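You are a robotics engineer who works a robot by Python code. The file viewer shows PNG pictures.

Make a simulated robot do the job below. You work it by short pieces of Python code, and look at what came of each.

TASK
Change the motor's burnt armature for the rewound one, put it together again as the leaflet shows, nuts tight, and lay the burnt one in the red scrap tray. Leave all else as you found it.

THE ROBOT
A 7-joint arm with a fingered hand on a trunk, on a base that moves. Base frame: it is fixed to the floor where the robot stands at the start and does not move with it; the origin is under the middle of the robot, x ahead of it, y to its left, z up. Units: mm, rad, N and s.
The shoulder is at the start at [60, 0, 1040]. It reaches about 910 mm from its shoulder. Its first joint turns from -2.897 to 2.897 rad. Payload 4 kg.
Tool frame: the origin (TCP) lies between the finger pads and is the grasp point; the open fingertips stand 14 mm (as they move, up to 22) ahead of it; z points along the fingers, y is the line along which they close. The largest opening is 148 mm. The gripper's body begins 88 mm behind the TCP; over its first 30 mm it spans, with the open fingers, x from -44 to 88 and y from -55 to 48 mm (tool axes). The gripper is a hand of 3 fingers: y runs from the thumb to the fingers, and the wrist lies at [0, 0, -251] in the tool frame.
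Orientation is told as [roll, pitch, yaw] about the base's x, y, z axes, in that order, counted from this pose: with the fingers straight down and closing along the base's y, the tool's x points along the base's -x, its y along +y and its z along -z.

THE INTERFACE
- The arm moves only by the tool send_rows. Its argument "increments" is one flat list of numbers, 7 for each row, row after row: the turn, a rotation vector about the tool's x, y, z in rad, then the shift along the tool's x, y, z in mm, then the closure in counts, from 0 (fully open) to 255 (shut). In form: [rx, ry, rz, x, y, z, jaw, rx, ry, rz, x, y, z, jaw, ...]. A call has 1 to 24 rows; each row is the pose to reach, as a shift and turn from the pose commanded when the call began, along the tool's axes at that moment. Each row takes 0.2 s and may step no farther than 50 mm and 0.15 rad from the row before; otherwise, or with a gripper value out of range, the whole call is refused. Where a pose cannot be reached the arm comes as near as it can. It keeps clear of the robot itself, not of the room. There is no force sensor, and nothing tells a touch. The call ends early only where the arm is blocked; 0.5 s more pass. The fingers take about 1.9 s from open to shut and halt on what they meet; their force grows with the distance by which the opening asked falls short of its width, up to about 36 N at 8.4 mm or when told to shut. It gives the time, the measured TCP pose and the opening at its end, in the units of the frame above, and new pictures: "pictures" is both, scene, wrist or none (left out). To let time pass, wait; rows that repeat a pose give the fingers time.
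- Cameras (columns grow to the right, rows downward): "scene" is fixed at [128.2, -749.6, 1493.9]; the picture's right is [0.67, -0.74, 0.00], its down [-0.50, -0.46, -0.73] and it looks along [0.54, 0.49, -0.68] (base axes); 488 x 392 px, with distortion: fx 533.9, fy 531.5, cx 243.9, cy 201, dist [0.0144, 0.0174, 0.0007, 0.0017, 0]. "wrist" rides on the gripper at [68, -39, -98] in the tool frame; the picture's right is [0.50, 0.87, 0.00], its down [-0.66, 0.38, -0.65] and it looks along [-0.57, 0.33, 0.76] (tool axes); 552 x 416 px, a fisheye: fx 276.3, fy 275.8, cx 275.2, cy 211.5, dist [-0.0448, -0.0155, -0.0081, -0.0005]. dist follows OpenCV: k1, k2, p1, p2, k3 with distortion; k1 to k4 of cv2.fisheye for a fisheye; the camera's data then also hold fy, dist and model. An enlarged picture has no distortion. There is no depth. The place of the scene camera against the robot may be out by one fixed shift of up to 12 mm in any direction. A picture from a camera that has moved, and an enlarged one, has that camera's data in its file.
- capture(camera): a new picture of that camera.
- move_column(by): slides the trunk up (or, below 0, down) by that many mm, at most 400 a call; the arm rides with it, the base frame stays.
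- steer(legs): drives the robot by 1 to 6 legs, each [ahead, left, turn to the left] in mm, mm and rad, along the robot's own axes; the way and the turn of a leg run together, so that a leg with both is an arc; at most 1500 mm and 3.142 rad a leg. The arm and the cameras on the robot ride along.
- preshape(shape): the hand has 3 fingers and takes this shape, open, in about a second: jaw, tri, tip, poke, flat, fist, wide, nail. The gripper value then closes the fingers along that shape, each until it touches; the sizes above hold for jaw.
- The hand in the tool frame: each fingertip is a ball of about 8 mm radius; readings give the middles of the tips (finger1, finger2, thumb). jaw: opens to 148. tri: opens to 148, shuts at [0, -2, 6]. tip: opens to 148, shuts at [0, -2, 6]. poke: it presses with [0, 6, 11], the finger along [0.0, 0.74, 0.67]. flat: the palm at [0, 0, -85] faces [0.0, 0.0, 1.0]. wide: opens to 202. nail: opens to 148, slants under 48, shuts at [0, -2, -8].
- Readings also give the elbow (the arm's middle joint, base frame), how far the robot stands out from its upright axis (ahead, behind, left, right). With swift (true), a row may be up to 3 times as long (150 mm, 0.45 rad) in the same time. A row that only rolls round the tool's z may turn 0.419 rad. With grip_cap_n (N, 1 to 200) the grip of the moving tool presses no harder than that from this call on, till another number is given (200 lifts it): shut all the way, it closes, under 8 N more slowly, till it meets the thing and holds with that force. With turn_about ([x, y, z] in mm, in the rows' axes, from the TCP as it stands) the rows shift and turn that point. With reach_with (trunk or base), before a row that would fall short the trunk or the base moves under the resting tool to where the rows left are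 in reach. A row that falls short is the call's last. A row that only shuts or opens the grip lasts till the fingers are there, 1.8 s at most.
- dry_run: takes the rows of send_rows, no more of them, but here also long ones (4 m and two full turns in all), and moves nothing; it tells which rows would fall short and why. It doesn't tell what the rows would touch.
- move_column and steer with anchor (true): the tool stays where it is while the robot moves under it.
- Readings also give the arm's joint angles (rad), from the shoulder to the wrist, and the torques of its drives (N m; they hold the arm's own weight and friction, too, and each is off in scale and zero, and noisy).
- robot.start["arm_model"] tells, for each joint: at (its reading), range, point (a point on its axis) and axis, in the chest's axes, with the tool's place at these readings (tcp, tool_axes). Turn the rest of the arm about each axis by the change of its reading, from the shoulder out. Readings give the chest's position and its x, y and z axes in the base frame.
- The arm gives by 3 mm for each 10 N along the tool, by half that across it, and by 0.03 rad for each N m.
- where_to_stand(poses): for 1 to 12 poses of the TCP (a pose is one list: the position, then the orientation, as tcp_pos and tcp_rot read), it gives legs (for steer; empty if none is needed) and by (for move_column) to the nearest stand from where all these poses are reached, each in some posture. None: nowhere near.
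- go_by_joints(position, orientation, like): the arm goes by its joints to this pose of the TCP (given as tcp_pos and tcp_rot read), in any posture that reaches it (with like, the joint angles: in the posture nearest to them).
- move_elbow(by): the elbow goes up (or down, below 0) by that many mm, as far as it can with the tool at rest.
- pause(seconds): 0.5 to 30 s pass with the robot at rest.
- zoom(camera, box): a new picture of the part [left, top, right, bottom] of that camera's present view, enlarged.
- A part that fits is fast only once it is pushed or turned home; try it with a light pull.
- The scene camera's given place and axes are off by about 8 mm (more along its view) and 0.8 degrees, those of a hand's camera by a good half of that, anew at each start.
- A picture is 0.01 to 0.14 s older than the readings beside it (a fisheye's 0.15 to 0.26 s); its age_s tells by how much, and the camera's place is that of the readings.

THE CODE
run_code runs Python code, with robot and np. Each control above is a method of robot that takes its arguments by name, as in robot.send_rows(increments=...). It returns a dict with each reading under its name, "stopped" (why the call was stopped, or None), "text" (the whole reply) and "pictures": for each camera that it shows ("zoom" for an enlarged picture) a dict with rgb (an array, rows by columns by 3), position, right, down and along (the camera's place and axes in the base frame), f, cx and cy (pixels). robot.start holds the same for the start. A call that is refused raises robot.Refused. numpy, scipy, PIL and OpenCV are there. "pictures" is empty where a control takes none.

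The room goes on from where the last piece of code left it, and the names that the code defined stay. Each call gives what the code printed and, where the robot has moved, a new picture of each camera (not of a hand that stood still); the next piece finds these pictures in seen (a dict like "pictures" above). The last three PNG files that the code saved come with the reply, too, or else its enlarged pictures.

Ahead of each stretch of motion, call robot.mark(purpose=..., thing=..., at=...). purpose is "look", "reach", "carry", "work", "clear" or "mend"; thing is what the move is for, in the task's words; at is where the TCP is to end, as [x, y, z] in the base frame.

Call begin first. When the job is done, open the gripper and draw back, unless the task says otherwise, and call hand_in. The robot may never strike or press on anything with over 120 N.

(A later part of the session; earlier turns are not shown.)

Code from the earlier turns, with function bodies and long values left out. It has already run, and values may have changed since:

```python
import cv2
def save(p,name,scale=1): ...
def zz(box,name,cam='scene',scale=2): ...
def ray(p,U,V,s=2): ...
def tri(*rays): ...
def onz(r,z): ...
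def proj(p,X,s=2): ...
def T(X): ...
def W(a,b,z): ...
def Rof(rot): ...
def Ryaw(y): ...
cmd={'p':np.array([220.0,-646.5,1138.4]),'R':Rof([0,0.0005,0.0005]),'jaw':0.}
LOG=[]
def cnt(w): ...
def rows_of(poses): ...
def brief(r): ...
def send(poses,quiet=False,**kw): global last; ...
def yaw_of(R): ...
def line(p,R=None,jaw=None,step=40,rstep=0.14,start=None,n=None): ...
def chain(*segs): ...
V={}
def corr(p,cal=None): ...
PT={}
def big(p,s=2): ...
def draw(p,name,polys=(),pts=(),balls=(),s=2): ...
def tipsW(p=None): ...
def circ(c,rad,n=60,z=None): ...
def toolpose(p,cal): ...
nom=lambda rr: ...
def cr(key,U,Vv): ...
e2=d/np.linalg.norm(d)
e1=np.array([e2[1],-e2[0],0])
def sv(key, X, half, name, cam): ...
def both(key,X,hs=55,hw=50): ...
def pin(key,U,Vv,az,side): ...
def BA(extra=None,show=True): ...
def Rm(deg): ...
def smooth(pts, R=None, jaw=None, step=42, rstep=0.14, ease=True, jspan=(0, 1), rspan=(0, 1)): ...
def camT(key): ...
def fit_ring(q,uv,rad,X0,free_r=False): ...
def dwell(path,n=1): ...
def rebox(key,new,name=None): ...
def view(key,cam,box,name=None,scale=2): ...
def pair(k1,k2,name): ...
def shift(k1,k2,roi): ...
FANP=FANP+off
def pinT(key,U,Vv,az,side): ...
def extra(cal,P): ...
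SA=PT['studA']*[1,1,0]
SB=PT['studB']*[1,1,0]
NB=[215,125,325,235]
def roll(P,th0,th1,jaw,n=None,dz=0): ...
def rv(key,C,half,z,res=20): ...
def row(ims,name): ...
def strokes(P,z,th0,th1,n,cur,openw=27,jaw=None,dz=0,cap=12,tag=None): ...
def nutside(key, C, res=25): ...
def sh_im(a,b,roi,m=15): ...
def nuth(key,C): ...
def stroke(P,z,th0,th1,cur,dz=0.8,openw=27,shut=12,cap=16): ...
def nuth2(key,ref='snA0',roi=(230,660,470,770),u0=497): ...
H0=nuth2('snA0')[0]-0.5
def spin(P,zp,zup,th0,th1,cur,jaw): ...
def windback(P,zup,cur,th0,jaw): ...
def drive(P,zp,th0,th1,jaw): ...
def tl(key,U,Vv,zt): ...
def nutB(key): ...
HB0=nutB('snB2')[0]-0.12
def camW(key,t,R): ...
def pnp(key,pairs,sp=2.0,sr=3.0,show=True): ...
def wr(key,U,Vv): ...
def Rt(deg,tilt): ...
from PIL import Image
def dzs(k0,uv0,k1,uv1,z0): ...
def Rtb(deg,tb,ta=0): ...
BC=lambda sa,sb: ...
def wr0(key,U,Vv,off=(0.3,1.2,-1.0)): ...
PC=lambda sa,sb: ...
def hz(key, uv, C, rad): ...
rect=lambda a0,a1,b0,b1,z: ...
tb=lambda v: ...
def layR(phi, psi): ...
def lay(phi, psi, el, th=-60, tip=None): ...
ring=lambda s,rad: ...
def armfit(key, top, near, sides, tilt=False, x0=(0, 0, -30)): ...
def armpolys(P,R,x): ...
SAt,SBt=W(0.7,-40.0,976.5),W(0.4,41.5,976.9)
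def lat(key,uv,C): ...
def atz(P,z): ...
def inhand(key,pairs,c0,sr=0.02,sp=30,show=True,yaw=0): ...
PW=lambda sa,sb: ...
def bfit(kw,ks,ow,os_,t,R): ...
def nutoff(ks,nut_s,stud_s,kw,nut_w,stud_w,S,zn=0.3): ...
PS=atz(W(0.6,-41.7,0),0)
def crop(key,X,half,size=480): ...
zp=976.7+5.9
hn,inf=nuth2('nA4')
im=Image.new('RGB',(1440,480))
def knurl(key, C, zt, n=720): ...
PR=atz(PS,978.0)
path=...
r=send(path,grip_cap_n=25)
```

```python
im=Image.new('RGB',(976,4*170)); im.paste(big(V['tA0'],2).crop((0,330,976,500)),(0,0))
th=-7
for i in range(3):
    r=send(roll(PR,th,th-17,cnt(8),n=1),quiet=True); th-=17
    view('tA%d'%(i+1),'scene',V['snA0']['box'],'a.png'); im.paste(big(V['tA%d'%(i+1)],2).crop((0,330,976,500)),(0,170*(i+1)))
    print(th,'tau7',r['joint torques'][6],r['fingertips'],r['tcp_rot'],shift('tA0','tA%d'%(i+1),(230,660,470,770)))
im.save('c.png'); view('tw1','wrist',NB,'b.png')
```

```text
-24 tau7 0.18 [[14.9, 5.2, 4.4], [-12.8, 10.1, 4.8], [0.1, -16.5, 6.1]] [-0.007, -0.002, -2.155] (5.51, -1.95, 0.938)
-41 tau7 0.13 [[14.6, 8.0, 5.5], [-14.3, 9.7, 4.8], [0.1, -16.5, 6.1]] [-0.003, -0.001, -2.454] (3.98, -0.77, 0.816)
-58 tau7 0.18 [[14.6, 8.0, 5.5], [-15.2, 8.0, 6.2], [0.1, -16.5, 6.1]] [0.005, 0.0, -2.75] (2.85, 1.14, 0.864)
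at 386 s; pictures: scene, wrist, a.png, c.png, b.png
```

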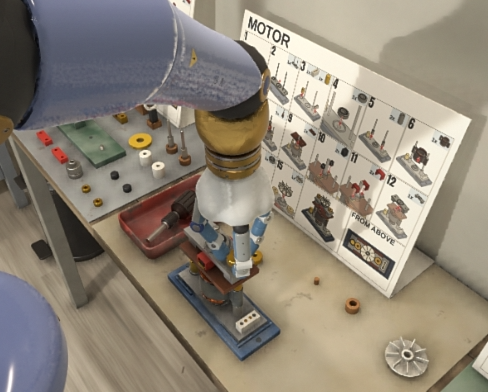

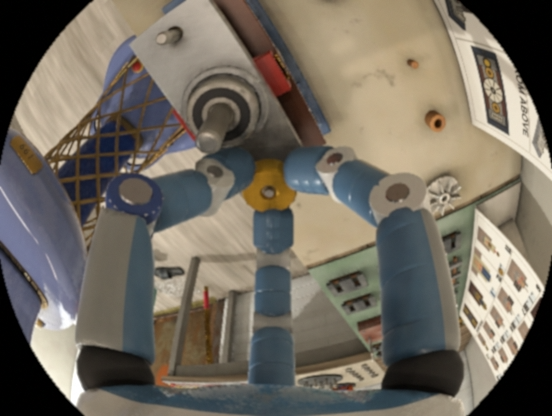

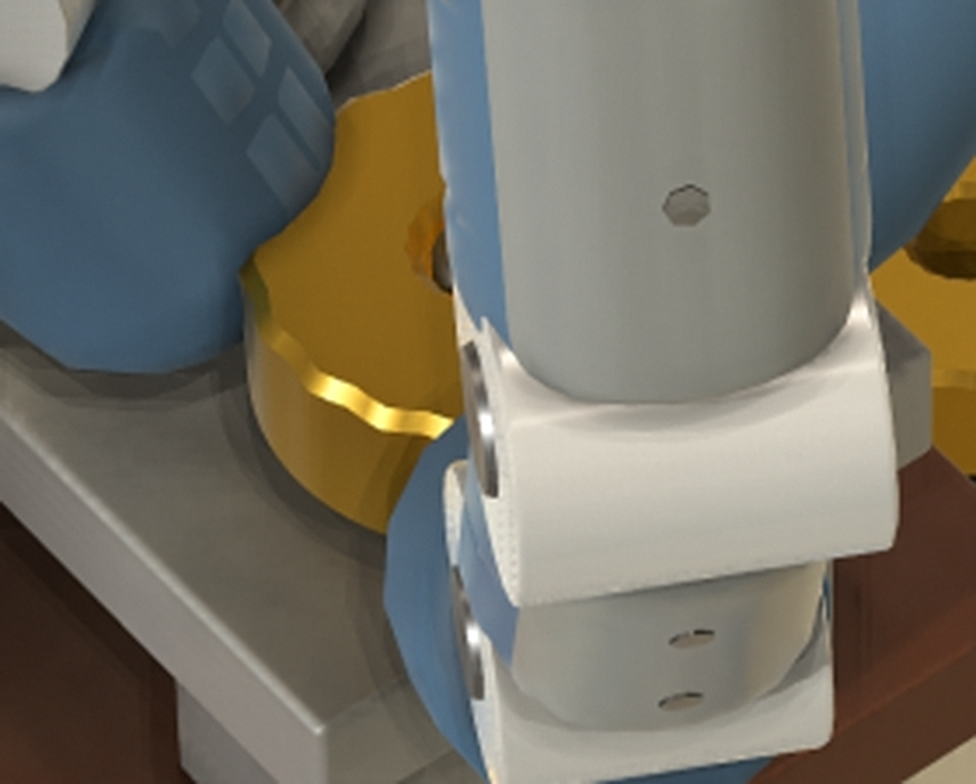

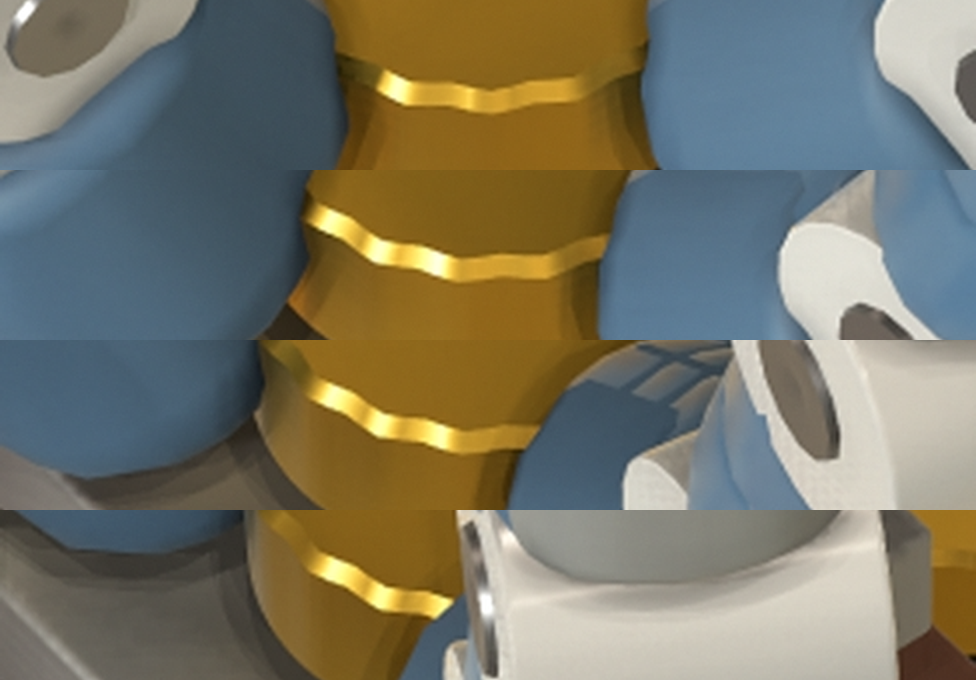

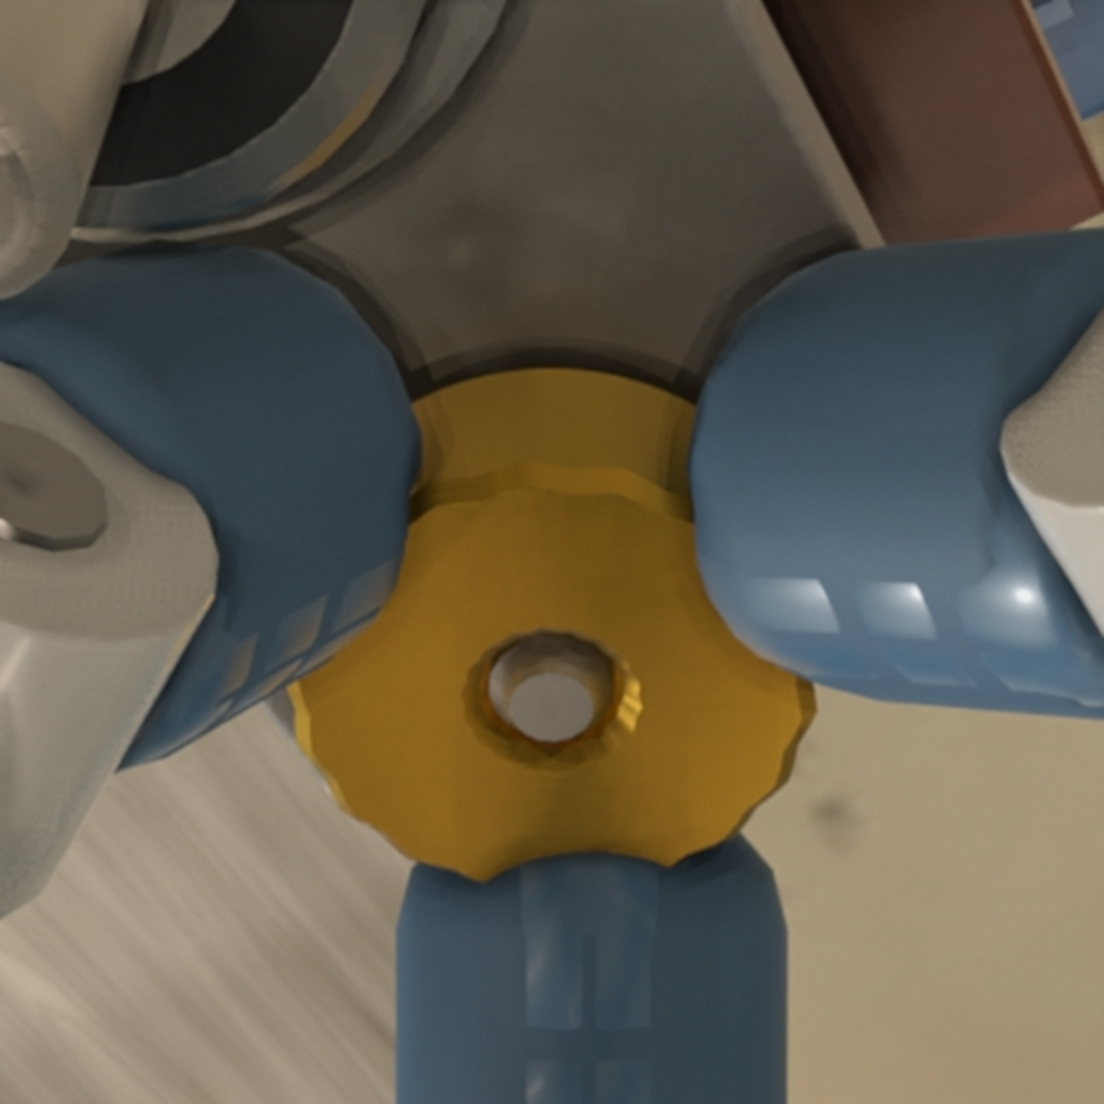

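```python
import inspect
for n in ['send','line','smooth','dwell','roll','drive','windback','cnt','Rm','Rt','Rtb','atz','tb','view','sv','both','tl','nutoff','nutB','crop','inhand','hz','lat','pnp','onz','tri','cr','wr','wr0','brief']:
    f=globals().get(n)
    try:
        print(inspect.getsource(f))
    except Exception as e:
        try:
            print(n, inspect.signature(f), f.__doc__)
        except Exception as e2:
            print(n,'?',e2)
print(cmd)
print(PT.keys(), FANP, NB)
print(list(V.keys())[-60:])
```

```text
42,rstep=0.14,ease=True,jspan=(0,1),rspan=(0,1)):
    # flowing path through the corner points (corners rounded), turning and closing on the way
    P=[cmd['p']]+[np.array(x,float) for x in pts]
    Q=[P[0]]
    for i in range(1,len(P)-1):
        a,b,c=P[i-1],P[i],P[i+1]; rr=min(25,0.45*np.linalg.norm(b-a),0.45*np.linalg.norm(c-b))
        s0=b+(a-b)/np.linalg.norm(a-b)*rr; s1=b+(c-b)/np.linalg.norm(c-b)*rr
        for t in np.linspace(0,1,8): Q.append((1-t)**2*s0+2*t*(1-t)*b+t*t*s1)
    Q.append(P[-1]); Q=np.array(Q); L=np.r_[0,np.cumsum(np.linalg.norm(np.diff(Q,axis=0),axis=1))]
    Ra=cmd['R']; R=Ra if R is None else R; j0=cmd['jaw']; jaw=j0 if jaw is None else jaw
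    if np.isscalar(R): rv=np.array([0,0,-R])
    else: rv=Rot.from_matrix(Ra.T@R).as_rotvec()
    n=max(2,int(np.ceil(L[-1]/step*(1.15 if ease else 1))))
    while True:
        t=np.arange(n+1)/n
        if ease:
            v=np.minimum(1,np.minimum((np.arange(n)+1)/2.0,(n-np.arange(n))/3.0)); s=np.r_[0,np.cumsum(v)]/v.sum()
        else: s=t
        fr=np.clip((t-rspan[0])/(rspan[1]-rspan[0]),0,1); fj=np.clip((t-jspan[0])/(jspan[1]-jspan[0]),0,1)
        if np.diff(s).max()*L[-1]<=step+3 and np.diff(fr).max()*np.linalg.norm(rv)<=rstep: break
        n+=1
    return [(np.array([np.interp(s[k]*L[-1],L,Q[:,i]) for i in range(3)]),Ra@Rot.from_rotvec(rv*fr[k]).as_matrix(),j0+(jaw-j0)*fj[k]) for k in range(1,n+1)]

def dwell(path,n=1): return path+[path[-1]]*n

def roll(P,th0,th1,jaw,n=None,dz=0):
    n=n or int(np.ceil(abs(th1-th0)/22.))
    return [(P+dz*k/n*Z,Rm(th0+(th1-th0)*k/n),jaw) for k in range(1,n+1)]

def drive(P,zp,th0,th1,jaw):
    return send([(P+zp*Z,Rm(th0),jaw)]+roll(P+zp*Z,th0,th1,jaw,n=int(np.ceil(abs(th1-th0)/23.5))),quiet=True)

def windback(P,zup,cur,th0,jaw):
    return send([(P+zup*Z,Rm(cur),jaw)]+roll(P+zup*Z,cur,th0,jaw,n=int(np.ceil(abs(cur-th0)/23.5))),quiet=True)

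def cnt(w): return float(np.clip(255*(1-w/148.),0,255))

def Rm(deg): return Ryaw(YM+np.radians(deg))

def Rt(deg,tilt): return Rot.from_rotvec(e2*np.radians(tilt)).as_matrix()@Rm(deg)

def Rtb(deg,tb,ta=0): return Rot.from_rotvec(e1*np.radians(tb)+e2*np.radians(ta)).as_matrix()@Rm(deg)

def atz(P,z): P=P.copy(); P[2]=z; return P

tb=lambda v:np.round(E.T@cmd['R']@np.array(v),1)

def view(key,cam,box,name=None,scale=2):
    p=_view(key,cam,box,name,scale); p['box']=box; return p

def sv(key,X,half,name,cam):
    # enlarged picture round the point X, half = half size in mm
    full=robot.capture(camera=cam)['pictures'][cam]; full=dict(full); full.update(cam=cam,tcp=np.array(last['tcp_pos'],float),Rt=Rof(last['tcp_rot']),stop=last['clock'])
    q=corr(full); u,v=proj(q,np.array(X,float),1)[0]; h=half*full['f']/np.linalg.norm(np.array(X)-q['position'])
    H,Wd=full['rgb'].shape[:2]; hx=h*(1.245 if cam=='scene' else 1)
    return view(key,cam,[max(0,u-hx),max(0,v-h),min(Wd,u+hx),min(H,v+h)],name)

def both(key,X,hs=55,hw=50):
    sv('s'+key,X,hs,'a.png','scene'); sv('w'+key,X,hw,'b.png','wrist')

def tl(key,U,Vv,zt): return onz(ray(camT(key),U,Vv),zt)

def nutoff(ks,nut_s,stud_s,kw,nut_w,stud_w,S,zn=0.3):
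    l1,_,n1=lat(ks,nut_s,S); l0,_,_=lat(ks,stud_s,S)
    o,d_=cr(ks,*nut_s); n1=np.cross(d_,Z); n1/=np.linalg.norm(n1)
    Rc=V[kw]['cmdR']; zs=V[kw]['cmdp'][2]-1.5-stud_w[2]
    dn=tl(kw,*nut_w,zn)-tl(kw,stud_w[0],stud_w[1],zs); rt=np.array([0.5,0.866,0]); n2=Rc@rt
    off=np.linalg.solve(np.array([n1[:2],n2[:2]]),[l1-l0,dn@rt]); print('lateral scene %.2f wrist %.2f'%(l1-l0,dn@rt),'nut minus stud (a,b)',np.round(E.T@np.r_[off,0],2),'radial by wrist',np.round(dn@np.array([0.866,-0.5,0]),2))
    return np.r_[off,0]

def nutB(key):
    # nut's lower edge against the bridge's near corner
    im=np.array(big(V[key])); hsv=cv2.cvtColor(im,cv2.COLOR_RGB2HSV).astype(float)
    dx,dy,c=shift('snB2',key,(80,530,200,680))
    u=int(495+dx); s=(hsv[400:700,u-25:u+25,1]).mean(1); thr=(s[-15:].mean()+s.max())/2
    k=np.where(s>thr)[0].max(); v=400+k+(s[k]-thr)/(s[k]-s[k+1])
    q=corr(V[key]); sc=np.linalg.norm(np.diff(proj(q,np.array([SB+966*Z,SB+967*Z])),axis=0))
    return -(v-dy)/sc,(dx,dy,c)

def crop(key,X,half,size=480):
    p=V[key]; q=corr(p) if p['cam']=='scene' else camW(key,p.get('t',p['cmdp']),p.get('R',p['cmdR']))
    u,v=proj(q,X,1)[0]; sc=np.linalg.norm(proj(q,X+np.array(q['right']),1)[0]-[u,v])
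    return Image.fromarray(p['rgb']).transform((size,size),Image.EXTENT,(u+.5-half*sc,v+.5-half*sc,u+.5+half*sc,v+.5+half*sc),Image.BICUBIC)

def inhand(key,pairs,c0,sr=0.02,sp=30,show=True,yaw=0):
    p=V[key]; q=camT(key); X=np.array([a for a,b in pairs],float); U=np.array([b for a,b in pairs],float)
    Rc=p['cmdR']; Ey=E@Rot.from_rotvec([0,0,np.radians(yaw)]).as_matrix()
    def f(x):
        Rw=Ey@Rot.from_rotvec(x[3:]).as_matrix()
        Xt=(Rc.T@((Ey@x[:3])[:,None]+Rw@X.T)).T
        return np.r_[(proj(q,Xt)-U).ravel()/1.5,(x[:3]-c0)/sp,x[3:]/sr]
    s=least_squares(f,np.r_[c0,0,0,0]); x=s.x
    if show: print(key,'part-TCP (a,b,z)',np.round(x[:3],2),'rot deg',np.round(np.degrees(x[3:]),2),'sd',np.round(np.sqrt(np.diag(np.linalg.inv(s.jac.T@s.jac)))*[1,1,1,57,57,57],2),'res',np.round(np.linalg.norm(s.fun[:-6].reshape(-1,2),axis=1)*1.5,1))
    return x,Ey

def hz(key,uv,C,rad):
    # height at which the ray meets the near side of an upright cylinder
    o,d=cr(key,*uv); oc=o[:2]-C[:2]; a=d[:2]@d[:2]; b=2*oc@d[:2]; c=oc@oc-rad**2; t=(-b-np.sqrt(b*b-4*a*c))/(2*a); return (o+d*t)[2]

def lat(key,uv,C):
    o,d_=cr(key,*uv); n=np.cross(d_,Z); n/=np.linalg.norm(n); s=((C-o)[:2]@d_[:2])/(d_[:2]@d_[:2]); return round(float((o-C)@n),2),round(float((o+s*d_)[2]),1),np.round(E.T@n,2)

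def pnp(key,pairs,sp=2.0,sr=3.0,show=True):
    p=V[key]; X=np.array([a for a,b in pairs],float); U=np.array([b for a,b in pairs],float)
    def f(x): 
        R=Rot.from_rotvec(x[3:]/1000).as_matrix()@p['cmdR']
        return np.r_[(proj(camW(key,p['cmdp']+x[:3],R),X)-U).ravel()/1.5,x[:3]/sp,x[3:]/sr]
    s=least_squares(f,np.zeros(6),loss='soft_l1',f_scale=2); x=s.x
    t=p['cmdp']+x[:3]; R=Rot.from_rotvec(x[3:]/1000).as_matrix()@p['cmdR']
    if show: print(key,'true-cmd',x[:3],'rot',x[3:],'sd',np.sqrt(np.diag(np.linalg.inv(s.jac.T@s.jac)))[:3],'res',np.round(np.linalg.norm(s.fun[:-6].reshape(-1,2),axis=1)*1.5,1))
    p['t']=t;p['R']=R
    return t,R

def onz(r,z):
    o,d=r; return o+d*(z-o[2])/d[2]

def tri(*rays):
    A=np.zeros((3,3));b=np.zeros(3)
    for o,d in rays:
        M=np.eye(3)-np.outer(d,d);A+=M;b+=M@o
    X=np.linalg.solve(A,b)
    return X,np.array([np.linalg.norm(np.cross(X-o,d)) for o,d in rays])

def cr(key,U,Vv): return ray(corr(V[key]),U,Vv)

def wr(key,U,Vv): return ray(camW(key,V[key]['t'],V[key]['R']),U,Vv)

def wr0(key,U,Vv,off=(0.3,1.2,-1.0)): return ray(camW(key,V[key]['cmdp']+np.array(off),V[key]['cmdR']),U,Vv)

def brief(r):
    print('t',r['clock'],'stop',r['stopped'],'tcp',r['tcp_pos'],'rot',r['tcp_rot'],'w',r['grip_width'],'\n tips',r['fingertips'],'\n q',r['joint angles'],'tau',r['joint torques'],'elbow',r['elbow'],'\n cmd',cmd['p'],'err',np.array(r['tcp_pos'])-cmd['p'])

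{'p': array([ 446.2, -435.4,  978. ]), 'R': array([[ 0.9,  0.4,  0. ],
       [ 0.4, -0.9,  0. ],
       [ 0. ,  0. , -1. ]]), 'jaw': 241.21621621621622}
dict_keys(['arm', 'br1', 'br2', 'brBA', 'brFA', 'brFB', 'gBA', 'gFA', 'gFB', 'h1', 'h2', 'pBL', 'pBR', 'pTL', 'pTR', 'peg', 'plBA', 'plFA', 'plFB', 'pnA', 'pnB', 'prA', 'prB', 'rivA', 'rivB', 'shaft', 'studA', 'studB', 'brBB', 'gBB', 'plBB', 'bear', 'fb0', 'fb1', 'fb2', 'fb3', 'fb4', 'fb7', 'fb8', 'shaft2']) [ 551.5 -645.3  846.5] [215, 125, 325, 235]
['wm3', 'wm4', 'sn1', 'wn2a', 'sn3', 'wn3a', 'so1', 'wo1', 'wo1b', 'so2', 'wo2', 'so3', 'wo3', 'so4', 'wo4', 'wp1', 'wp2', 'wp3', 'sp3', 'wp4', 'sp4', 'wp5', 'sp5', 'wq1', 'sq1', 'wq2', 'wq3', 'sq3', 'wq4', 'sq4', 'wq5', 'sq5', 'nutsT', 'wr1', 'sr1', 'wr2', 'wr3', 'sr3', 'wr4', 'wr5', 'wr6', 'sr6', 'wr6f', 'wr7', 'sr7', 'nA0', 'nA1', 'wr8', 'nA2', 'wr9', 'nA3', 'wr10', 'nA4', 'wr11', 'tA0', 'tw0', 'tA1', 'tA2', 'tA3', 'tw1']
at 386 s; pictures: none, as the robot has not moved
```

```python
print('SA',T(SA) if 'SA' in globals() else None,'SB',T(SB), 'PS',PS,T(PS),'SAt',T(SAt),'SBt',T(SBt))
print(V['snB0']['box'],V['snB2']['box'],HB0, V['nA0']['box'], V['tA0']['box'], V['tw0']['box'], V['nutsT']['box'])
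view('sx0','scene',[0,0,488,392],'a.png'); view('wx0','wrist',[0,0,552,416],'b.png'); view('nutsT2','scene',V['nutsT']['box'],'c.png')
```

```text
SA [ -0.3 -40.7   0. ] SB [-0.5 41.   0. ] PS [ 446.2 -435.4    0. ] [  0.6 -41.7   0. ] SAt [  0.7 -40.  976.5] SBt [  0.4  41.5 976.9]
[np.float64(181.1036776429775), np.float64(209.44963481528498), np.float64(217.35621068638014), np.float64(238.56813525175295)] [np.float64(181.1036776429775), np.float64(209.44963481528498), np.float64(217.35621068638014), np.float64(238.56813525175295)] -45.60985000487479 [np.float64(216.76354504125064), np.float64(245.7641457922411), np.float64(255.2838259789418), np.float64(276.70413048114966)] [np.float64(216.76354504125064), np.float64(245.7641457922411), np.float64(255.2838259789418), np.float64(276.70413048114966)] [215, 125, 325, 235] [np.float64(232.98645059440062), np.float64(241.561537088674), np.float64(298.6852376824171), np.float64(294.33164719953055)]
at 386 s; pictures: a.png, b.png, c.png
```

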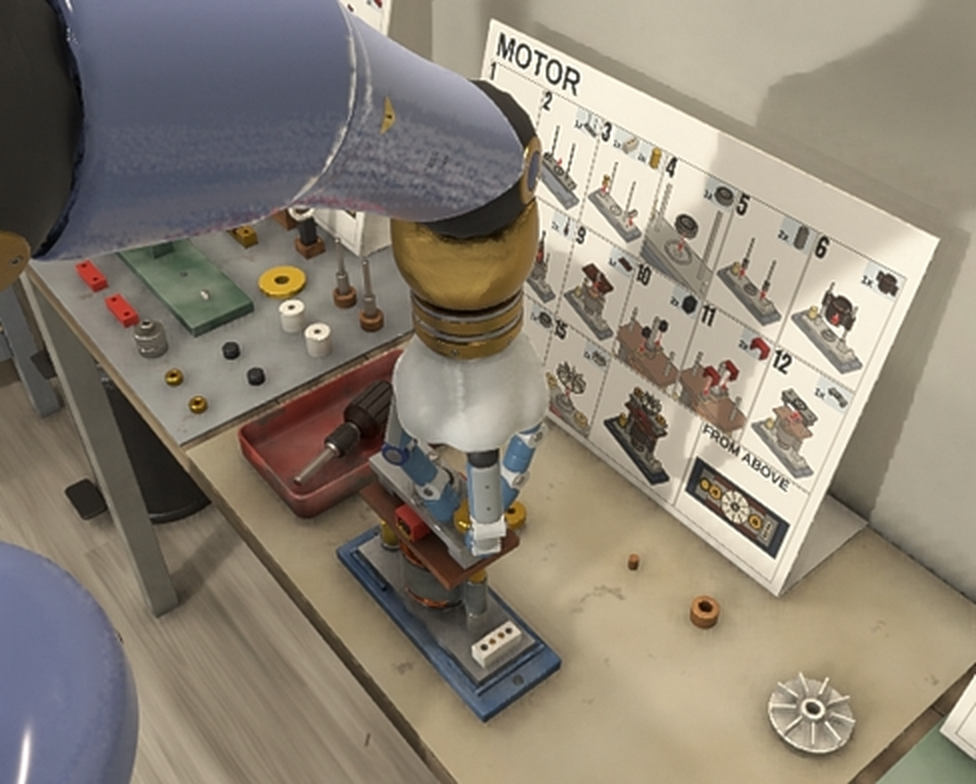

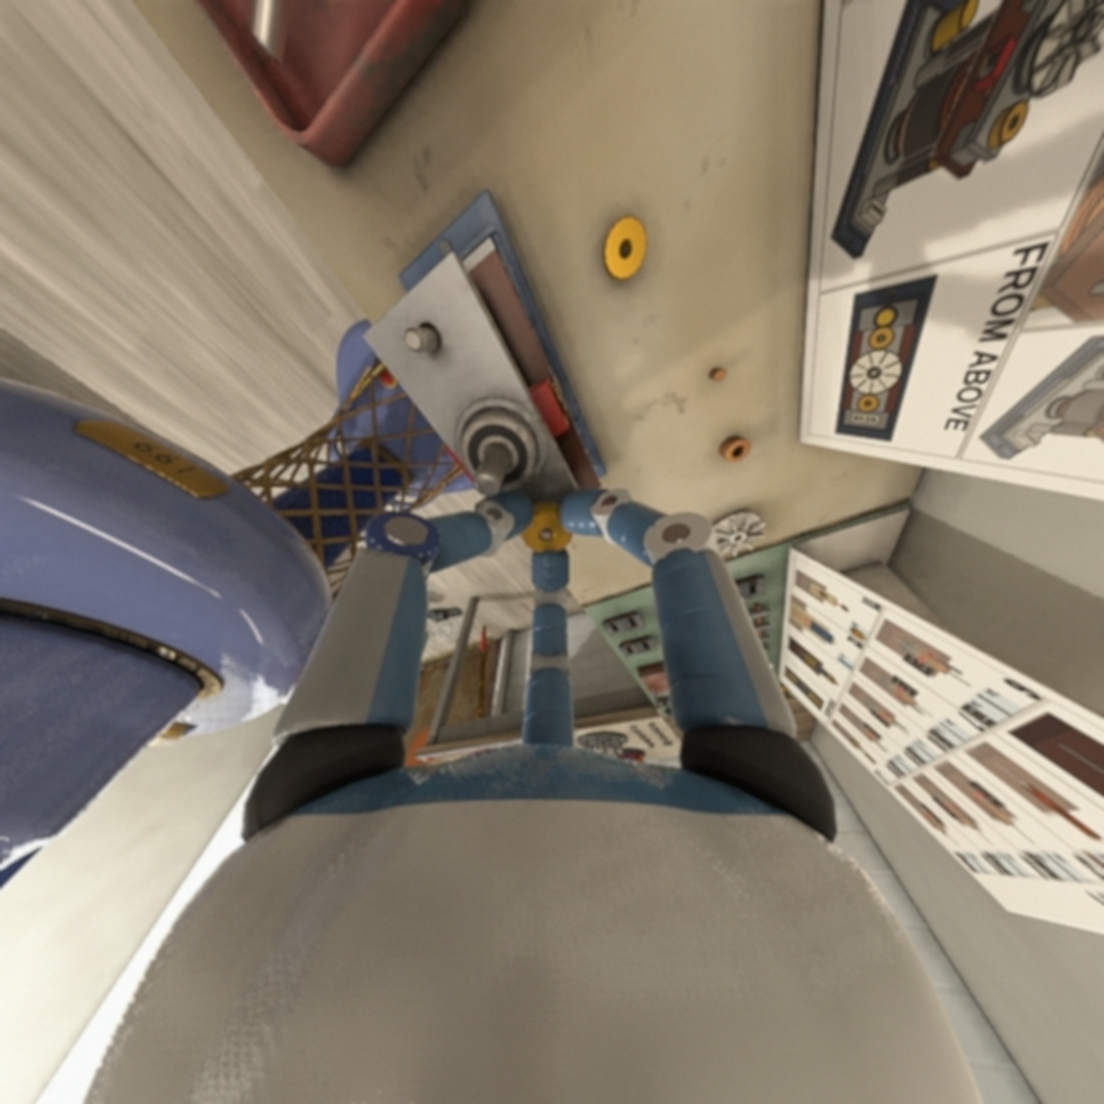

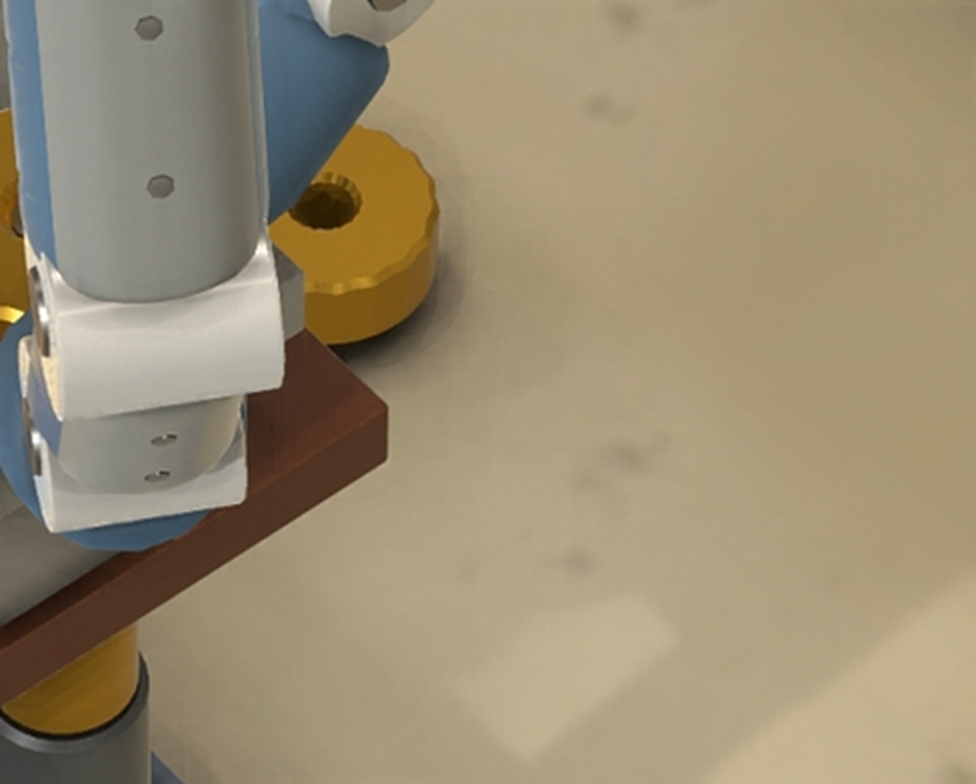

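```python
X=atz(SAt,972)
ims=[crop(k,X,17,480) for k in ['tA0','tA1','tA2','tA3']]
o=Image.new('RGB',(960,960))
for i,im in enumerate(ims): o.paste(im,((i%2)*480,(i//2)*480))
o.save('a.png')
for k in ['tA0','tA1','tA2','tA3','tw0','tw1']: print(k,V[k]['rgb'].shape,T(V[k]['cmdp']),V[k].get('stop'))
big(V['tw0']).save('b.png'); big(V['tw1']).save('c.png')
for L in LOG[-6:]: print(T(L[0]),L[2],L[3]['tcp_rot'],L[3]['grip_width'],L[3]['joint torques'],L[3]['fingertips'])
```

```text
tA0 (392, 488, 3) [  0.6 -41.7 978. ] 383.7
tA1 (392, 488, 3) [  0.6 -41.7 978. ] 385.0
tA2 (392, 488, 3) [  0.6 -41.7 978. ] 385.5
tA3 (392, 488, 3) [  0.6 -41.7 978. ] 386.4
tw0 (552, 552, 3) [  0.6 -41.7 978. ] 383.7
tw1 (552, 552, 3) [  0.6 -41.7 978. ] 386.4
[  0.6 -41.7 993.1] 232.60135135135135 [0.0, -0.005, 0.272] 12.2 [-0.96, 16.82, 4.85, -1.76, -0.05, 0.02, 0.16] [[12.6, 6.7, 5.5], [-11.8, 6.4, 6.2], [0.2, -14.5, 5.9]]
[  0.6 -41.7 982. ] 232.60135135135135 [0.0, -0.001, 2.278] 12.0 [-0.47, 9.51, 0.39, -1.56, -0.17, -0.27, 0.11] [[14.2, 8.5, 6.5], [-14.1, 7.3, 6.9], [0.0, -13.5, 6.1]]
[  0.6 -41.7 978. ] 241.21621621621622 [0.002, -0.002, -1.864] 17.0 [-0.1, 15.34, 3.7, -3.1, -0.41, 0.0, 0.06] [[14.2, 8.5, 6.5], [-14.6, 8.9, 5.6], [0.1, -16.5, 6.1]]
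[  0.6 -41.7 978. ] 241.21621621621622 [-0.007, -0.002, -2.155] 17.6 [0.0, 15.93, 4.14, -4.36, -0.45, -0.19, 0.18] [[14.9, 5.2, 4.4], [-12.8, 10.1, 4.8], [0.1, -16.5, 6.1]]
[  0.6 -41.7 978. ] 241.21621621621622 [-0.003, -0.001, -2.454] 17.6 [-0.14, 16.01, 3.4, -3.67, -0.21, -0.07, 0.13] [[14.6, 8.0, 5.5], [-14.3, 9.7, 4.8], [0.1, -16.5, 6.1]]
[  0.6 -41.7 978. ] 241.21621621621622 [0.005, 0.0, -2.75] 17.5 [0.14, 15.59, 3.79, -3.92, -0.11, 0.01, 0.18] [[14.6, 8.0, 5.5], [-15.2, 8.0, 6.2], [0.1, -16.5, 6.1]]
at 386 s; pictures: a.png, b.png, c.png
```

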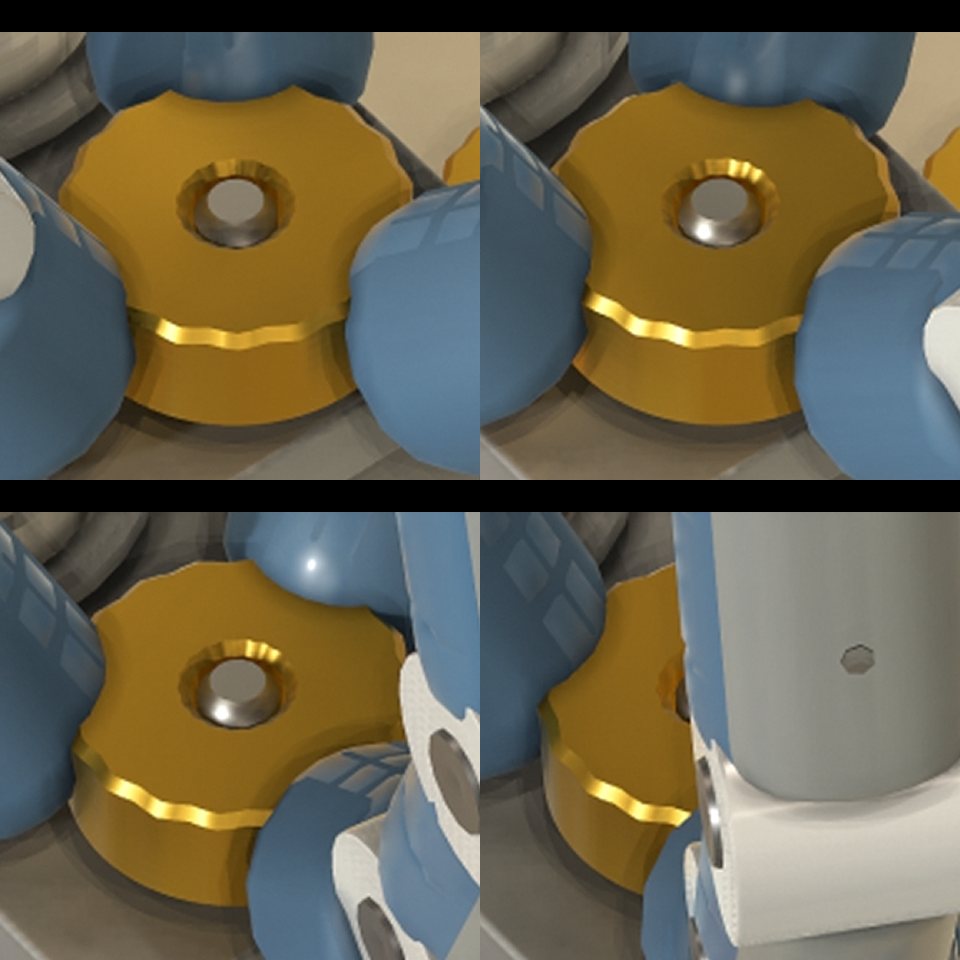

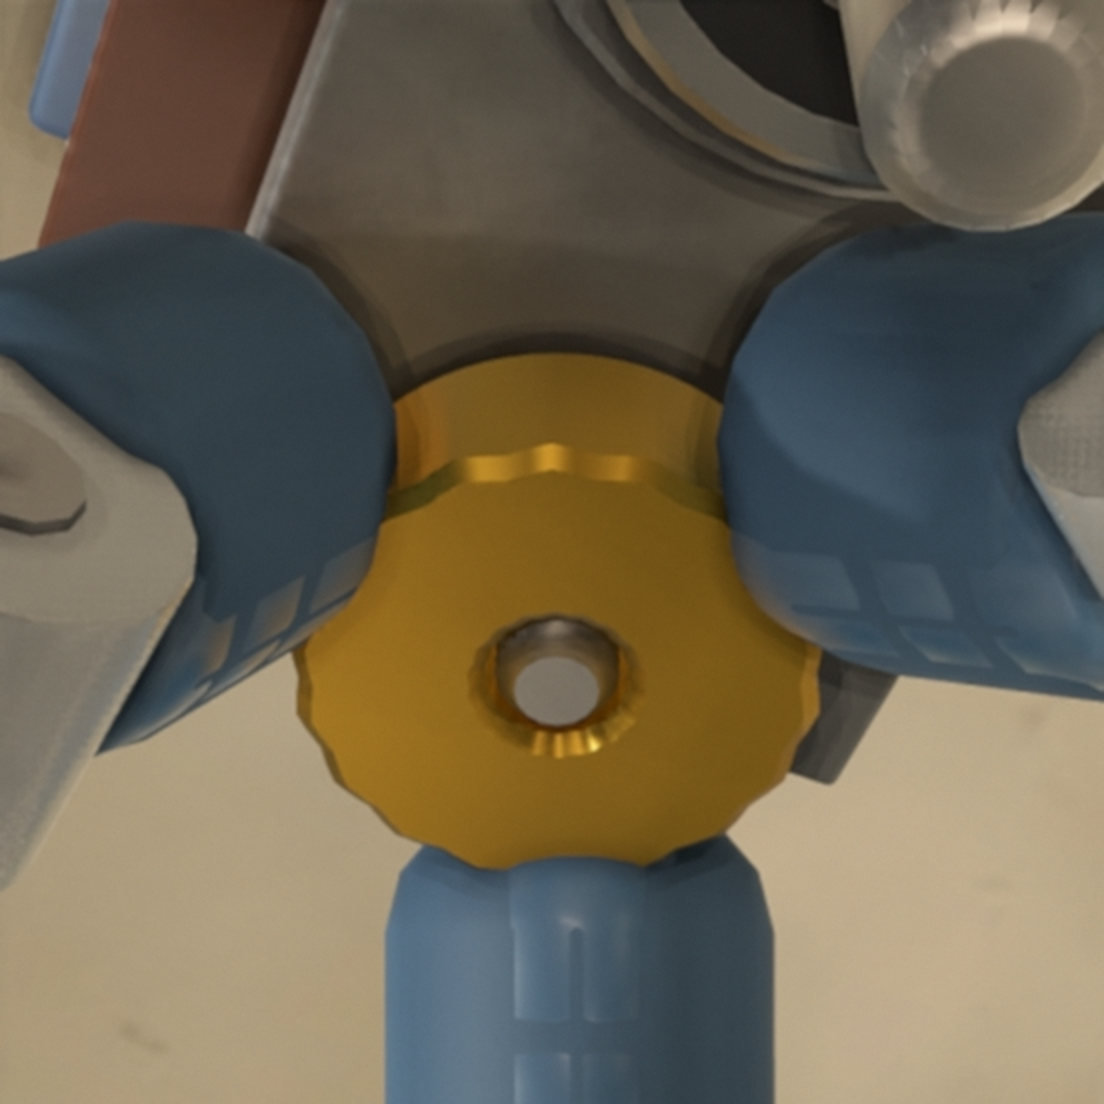

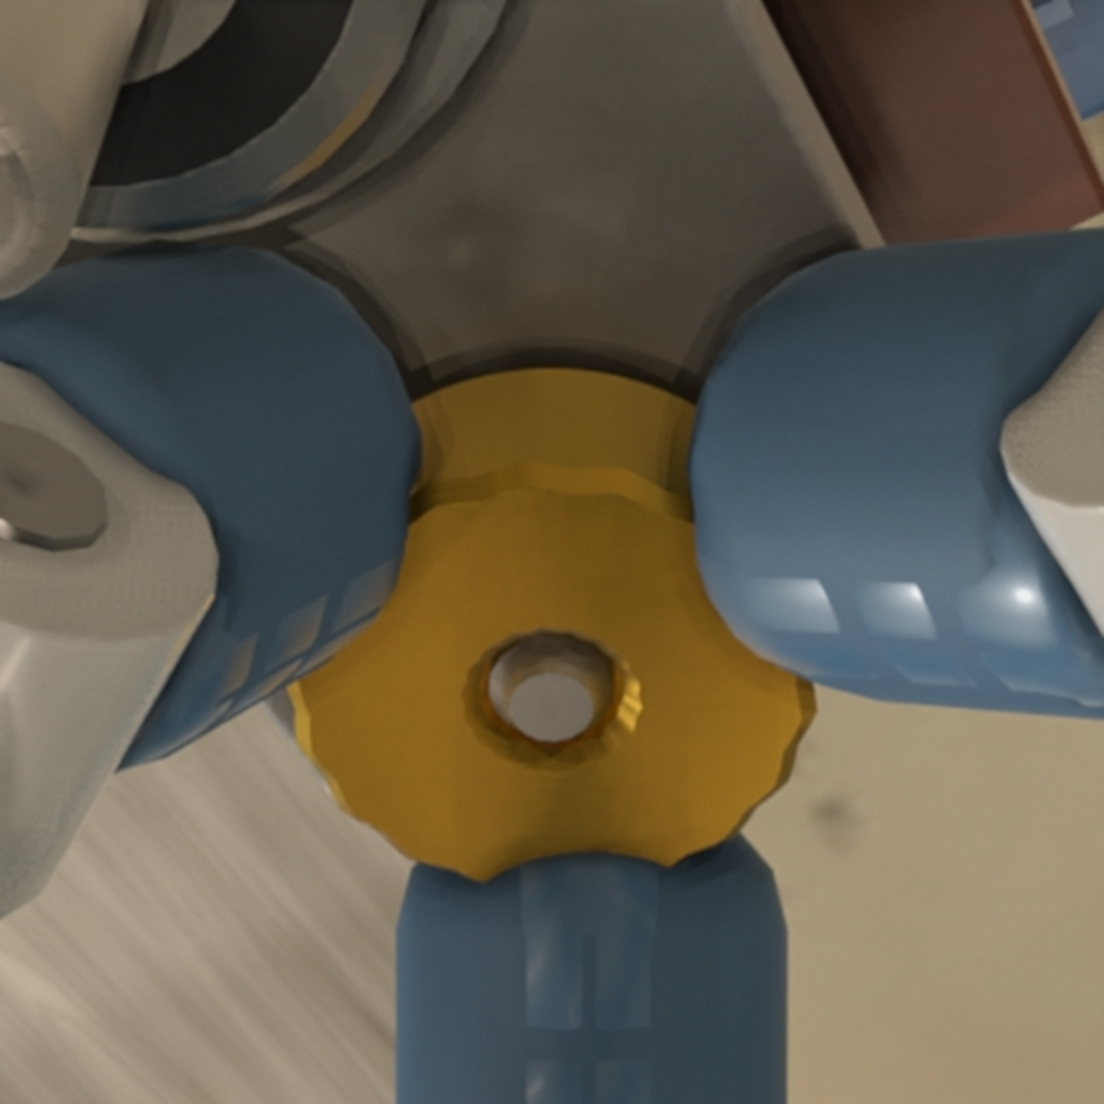

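```python
from scipy.ndimage import map_coordinates
def unwrap(key,C,zt,r0=10.5,r1=15,cam=None):
    p=V[key]; q=corr(p) if p['cam']=='scene' else camW(key,p.get('t',p['cmdp']+np.array([0,1.3,-1.3])),p.get('R',p['cmdR']))
    ang=np.radians(np.arange(0,360,0.25)); rr=np.linspace(r1,r0,150)
    A,Rr=np.meshgrid(ang,rr)
    X=atz(C,zt)[None,:]+(Rr*np.cos(A)).reshape(-1,1)*e1+(Rr*np.sin(A)).reshape(-1,1)*e2
    uv=proj(q,X,1)
    im=np.stack([map_coordinates(p['rgb'][:,:,c].astype(float),[uv[:,1],uv[:,0]],order=3,mode='nearest') for c in range(3)],-1).reshape(A.shape+(3,))
    return np.clip(im,0,255).astype(np.uint8)
from PIL import ImageDraw
def strips(keys,C,zt,name,a0=100,a1=300,**kw):
    ims=[unwrap(k,C,zt,**kw)[:,a0*4:a1*4] for k in keys]
    o=Image.fromarray(np.vstack(ims)); o=o.resize((o.width*3//2,o.height*3//2),Image.BICUBIC); d=ImageDraw.Draw(o)
    for a in range(a0,a1,10):
        x=(a-a0)*6
        for i in range(len(keys)): d.line([(x,i*225),(x,i*225+25)],fill=(255,0,0)); 
        d.text((x+2,26),str(a),fill=(255,255,255))
    o.save(name)
strips(['nA4','tA0','tA1','tA2','tA3'],SAt,976.1,'a.png',a0=120,a1=300,r0=9.5,r1=15.5)
```

```text
at 386 s; pictures: a.png
```

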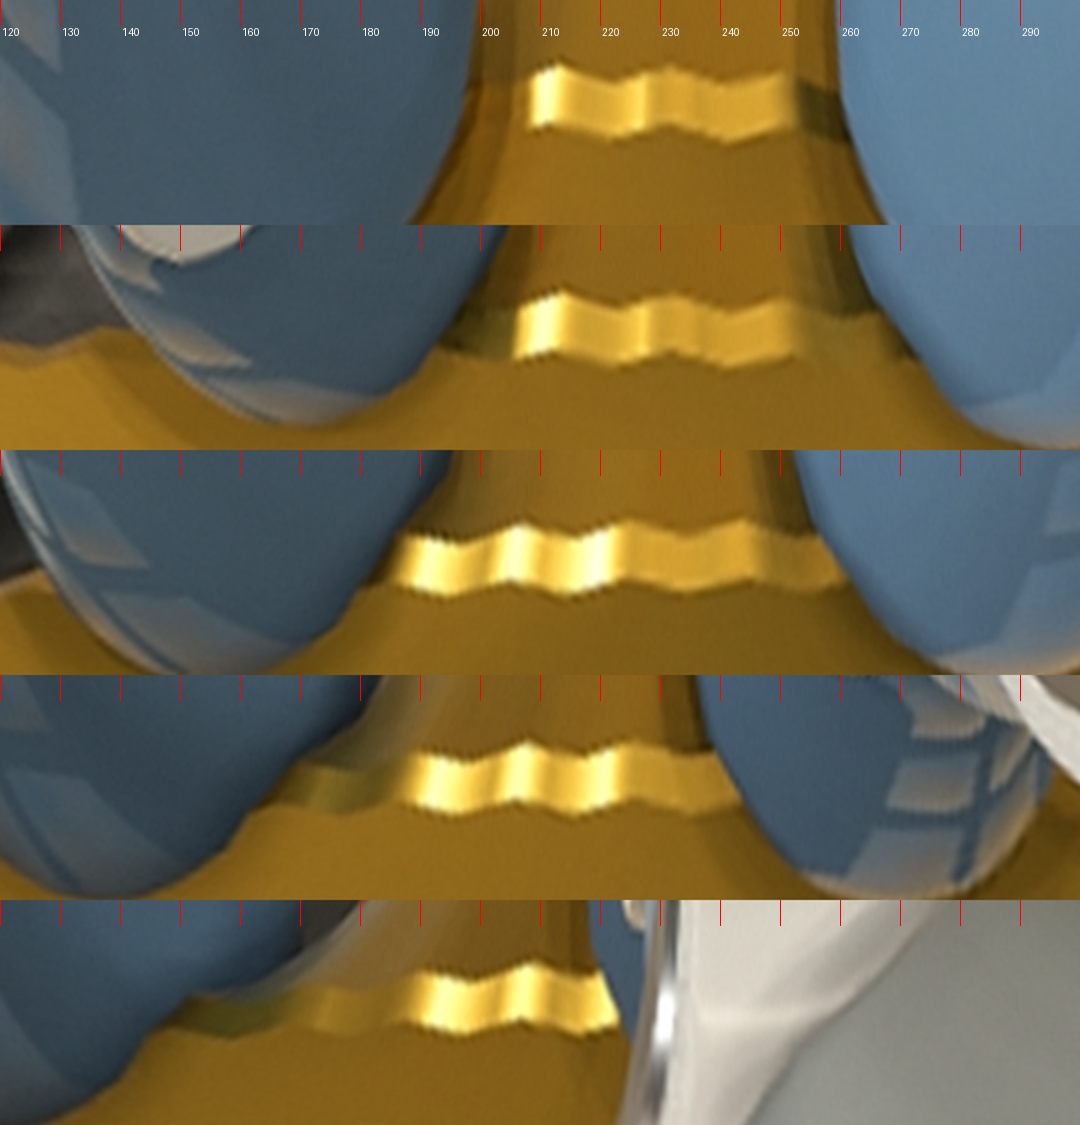

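```python
robot.mark(purpose='work',thing='right knurled nut',at=[float(x) for x in PR])
send([(PR,Rm(-61),cnt(8)),(PR,Rm(-64),cnt(8))])
view('tA4','scene',V['tA0']['box'],'b.png'); view('tw2','wrist',NB,'c.png')
strips(['tA1','tA2','tA3','tA4'],SAt,976.1,'a.png',a0=120,a1=300,r0=9.5,r1=15.5)
```

```text
t 387.2 stop None tcp [445.4, -434.1, 977.2] rot [0.0, -0.003, -2.858] w 17.5 
 tips [[13.0, 7.5, 5.2], [-15.2, 8.0, 6.2], [0.1, -16.5, 6.1]] 
 q [-1.85, -0.675, -1.927, 2.098, -0.803, 0.951, 1.663] tau [-0.87, 16.59, 3.82, -3.94, 0.08, -0.12, 0.17] elbow [178.1, -511.6, 1394.8] 
 cmd [ 446.2 -435.4  978. ] err [-0.8  1.3 -0.8]
at 387 s; pictures: scene, wrist, b.png, c.png, a.png
```

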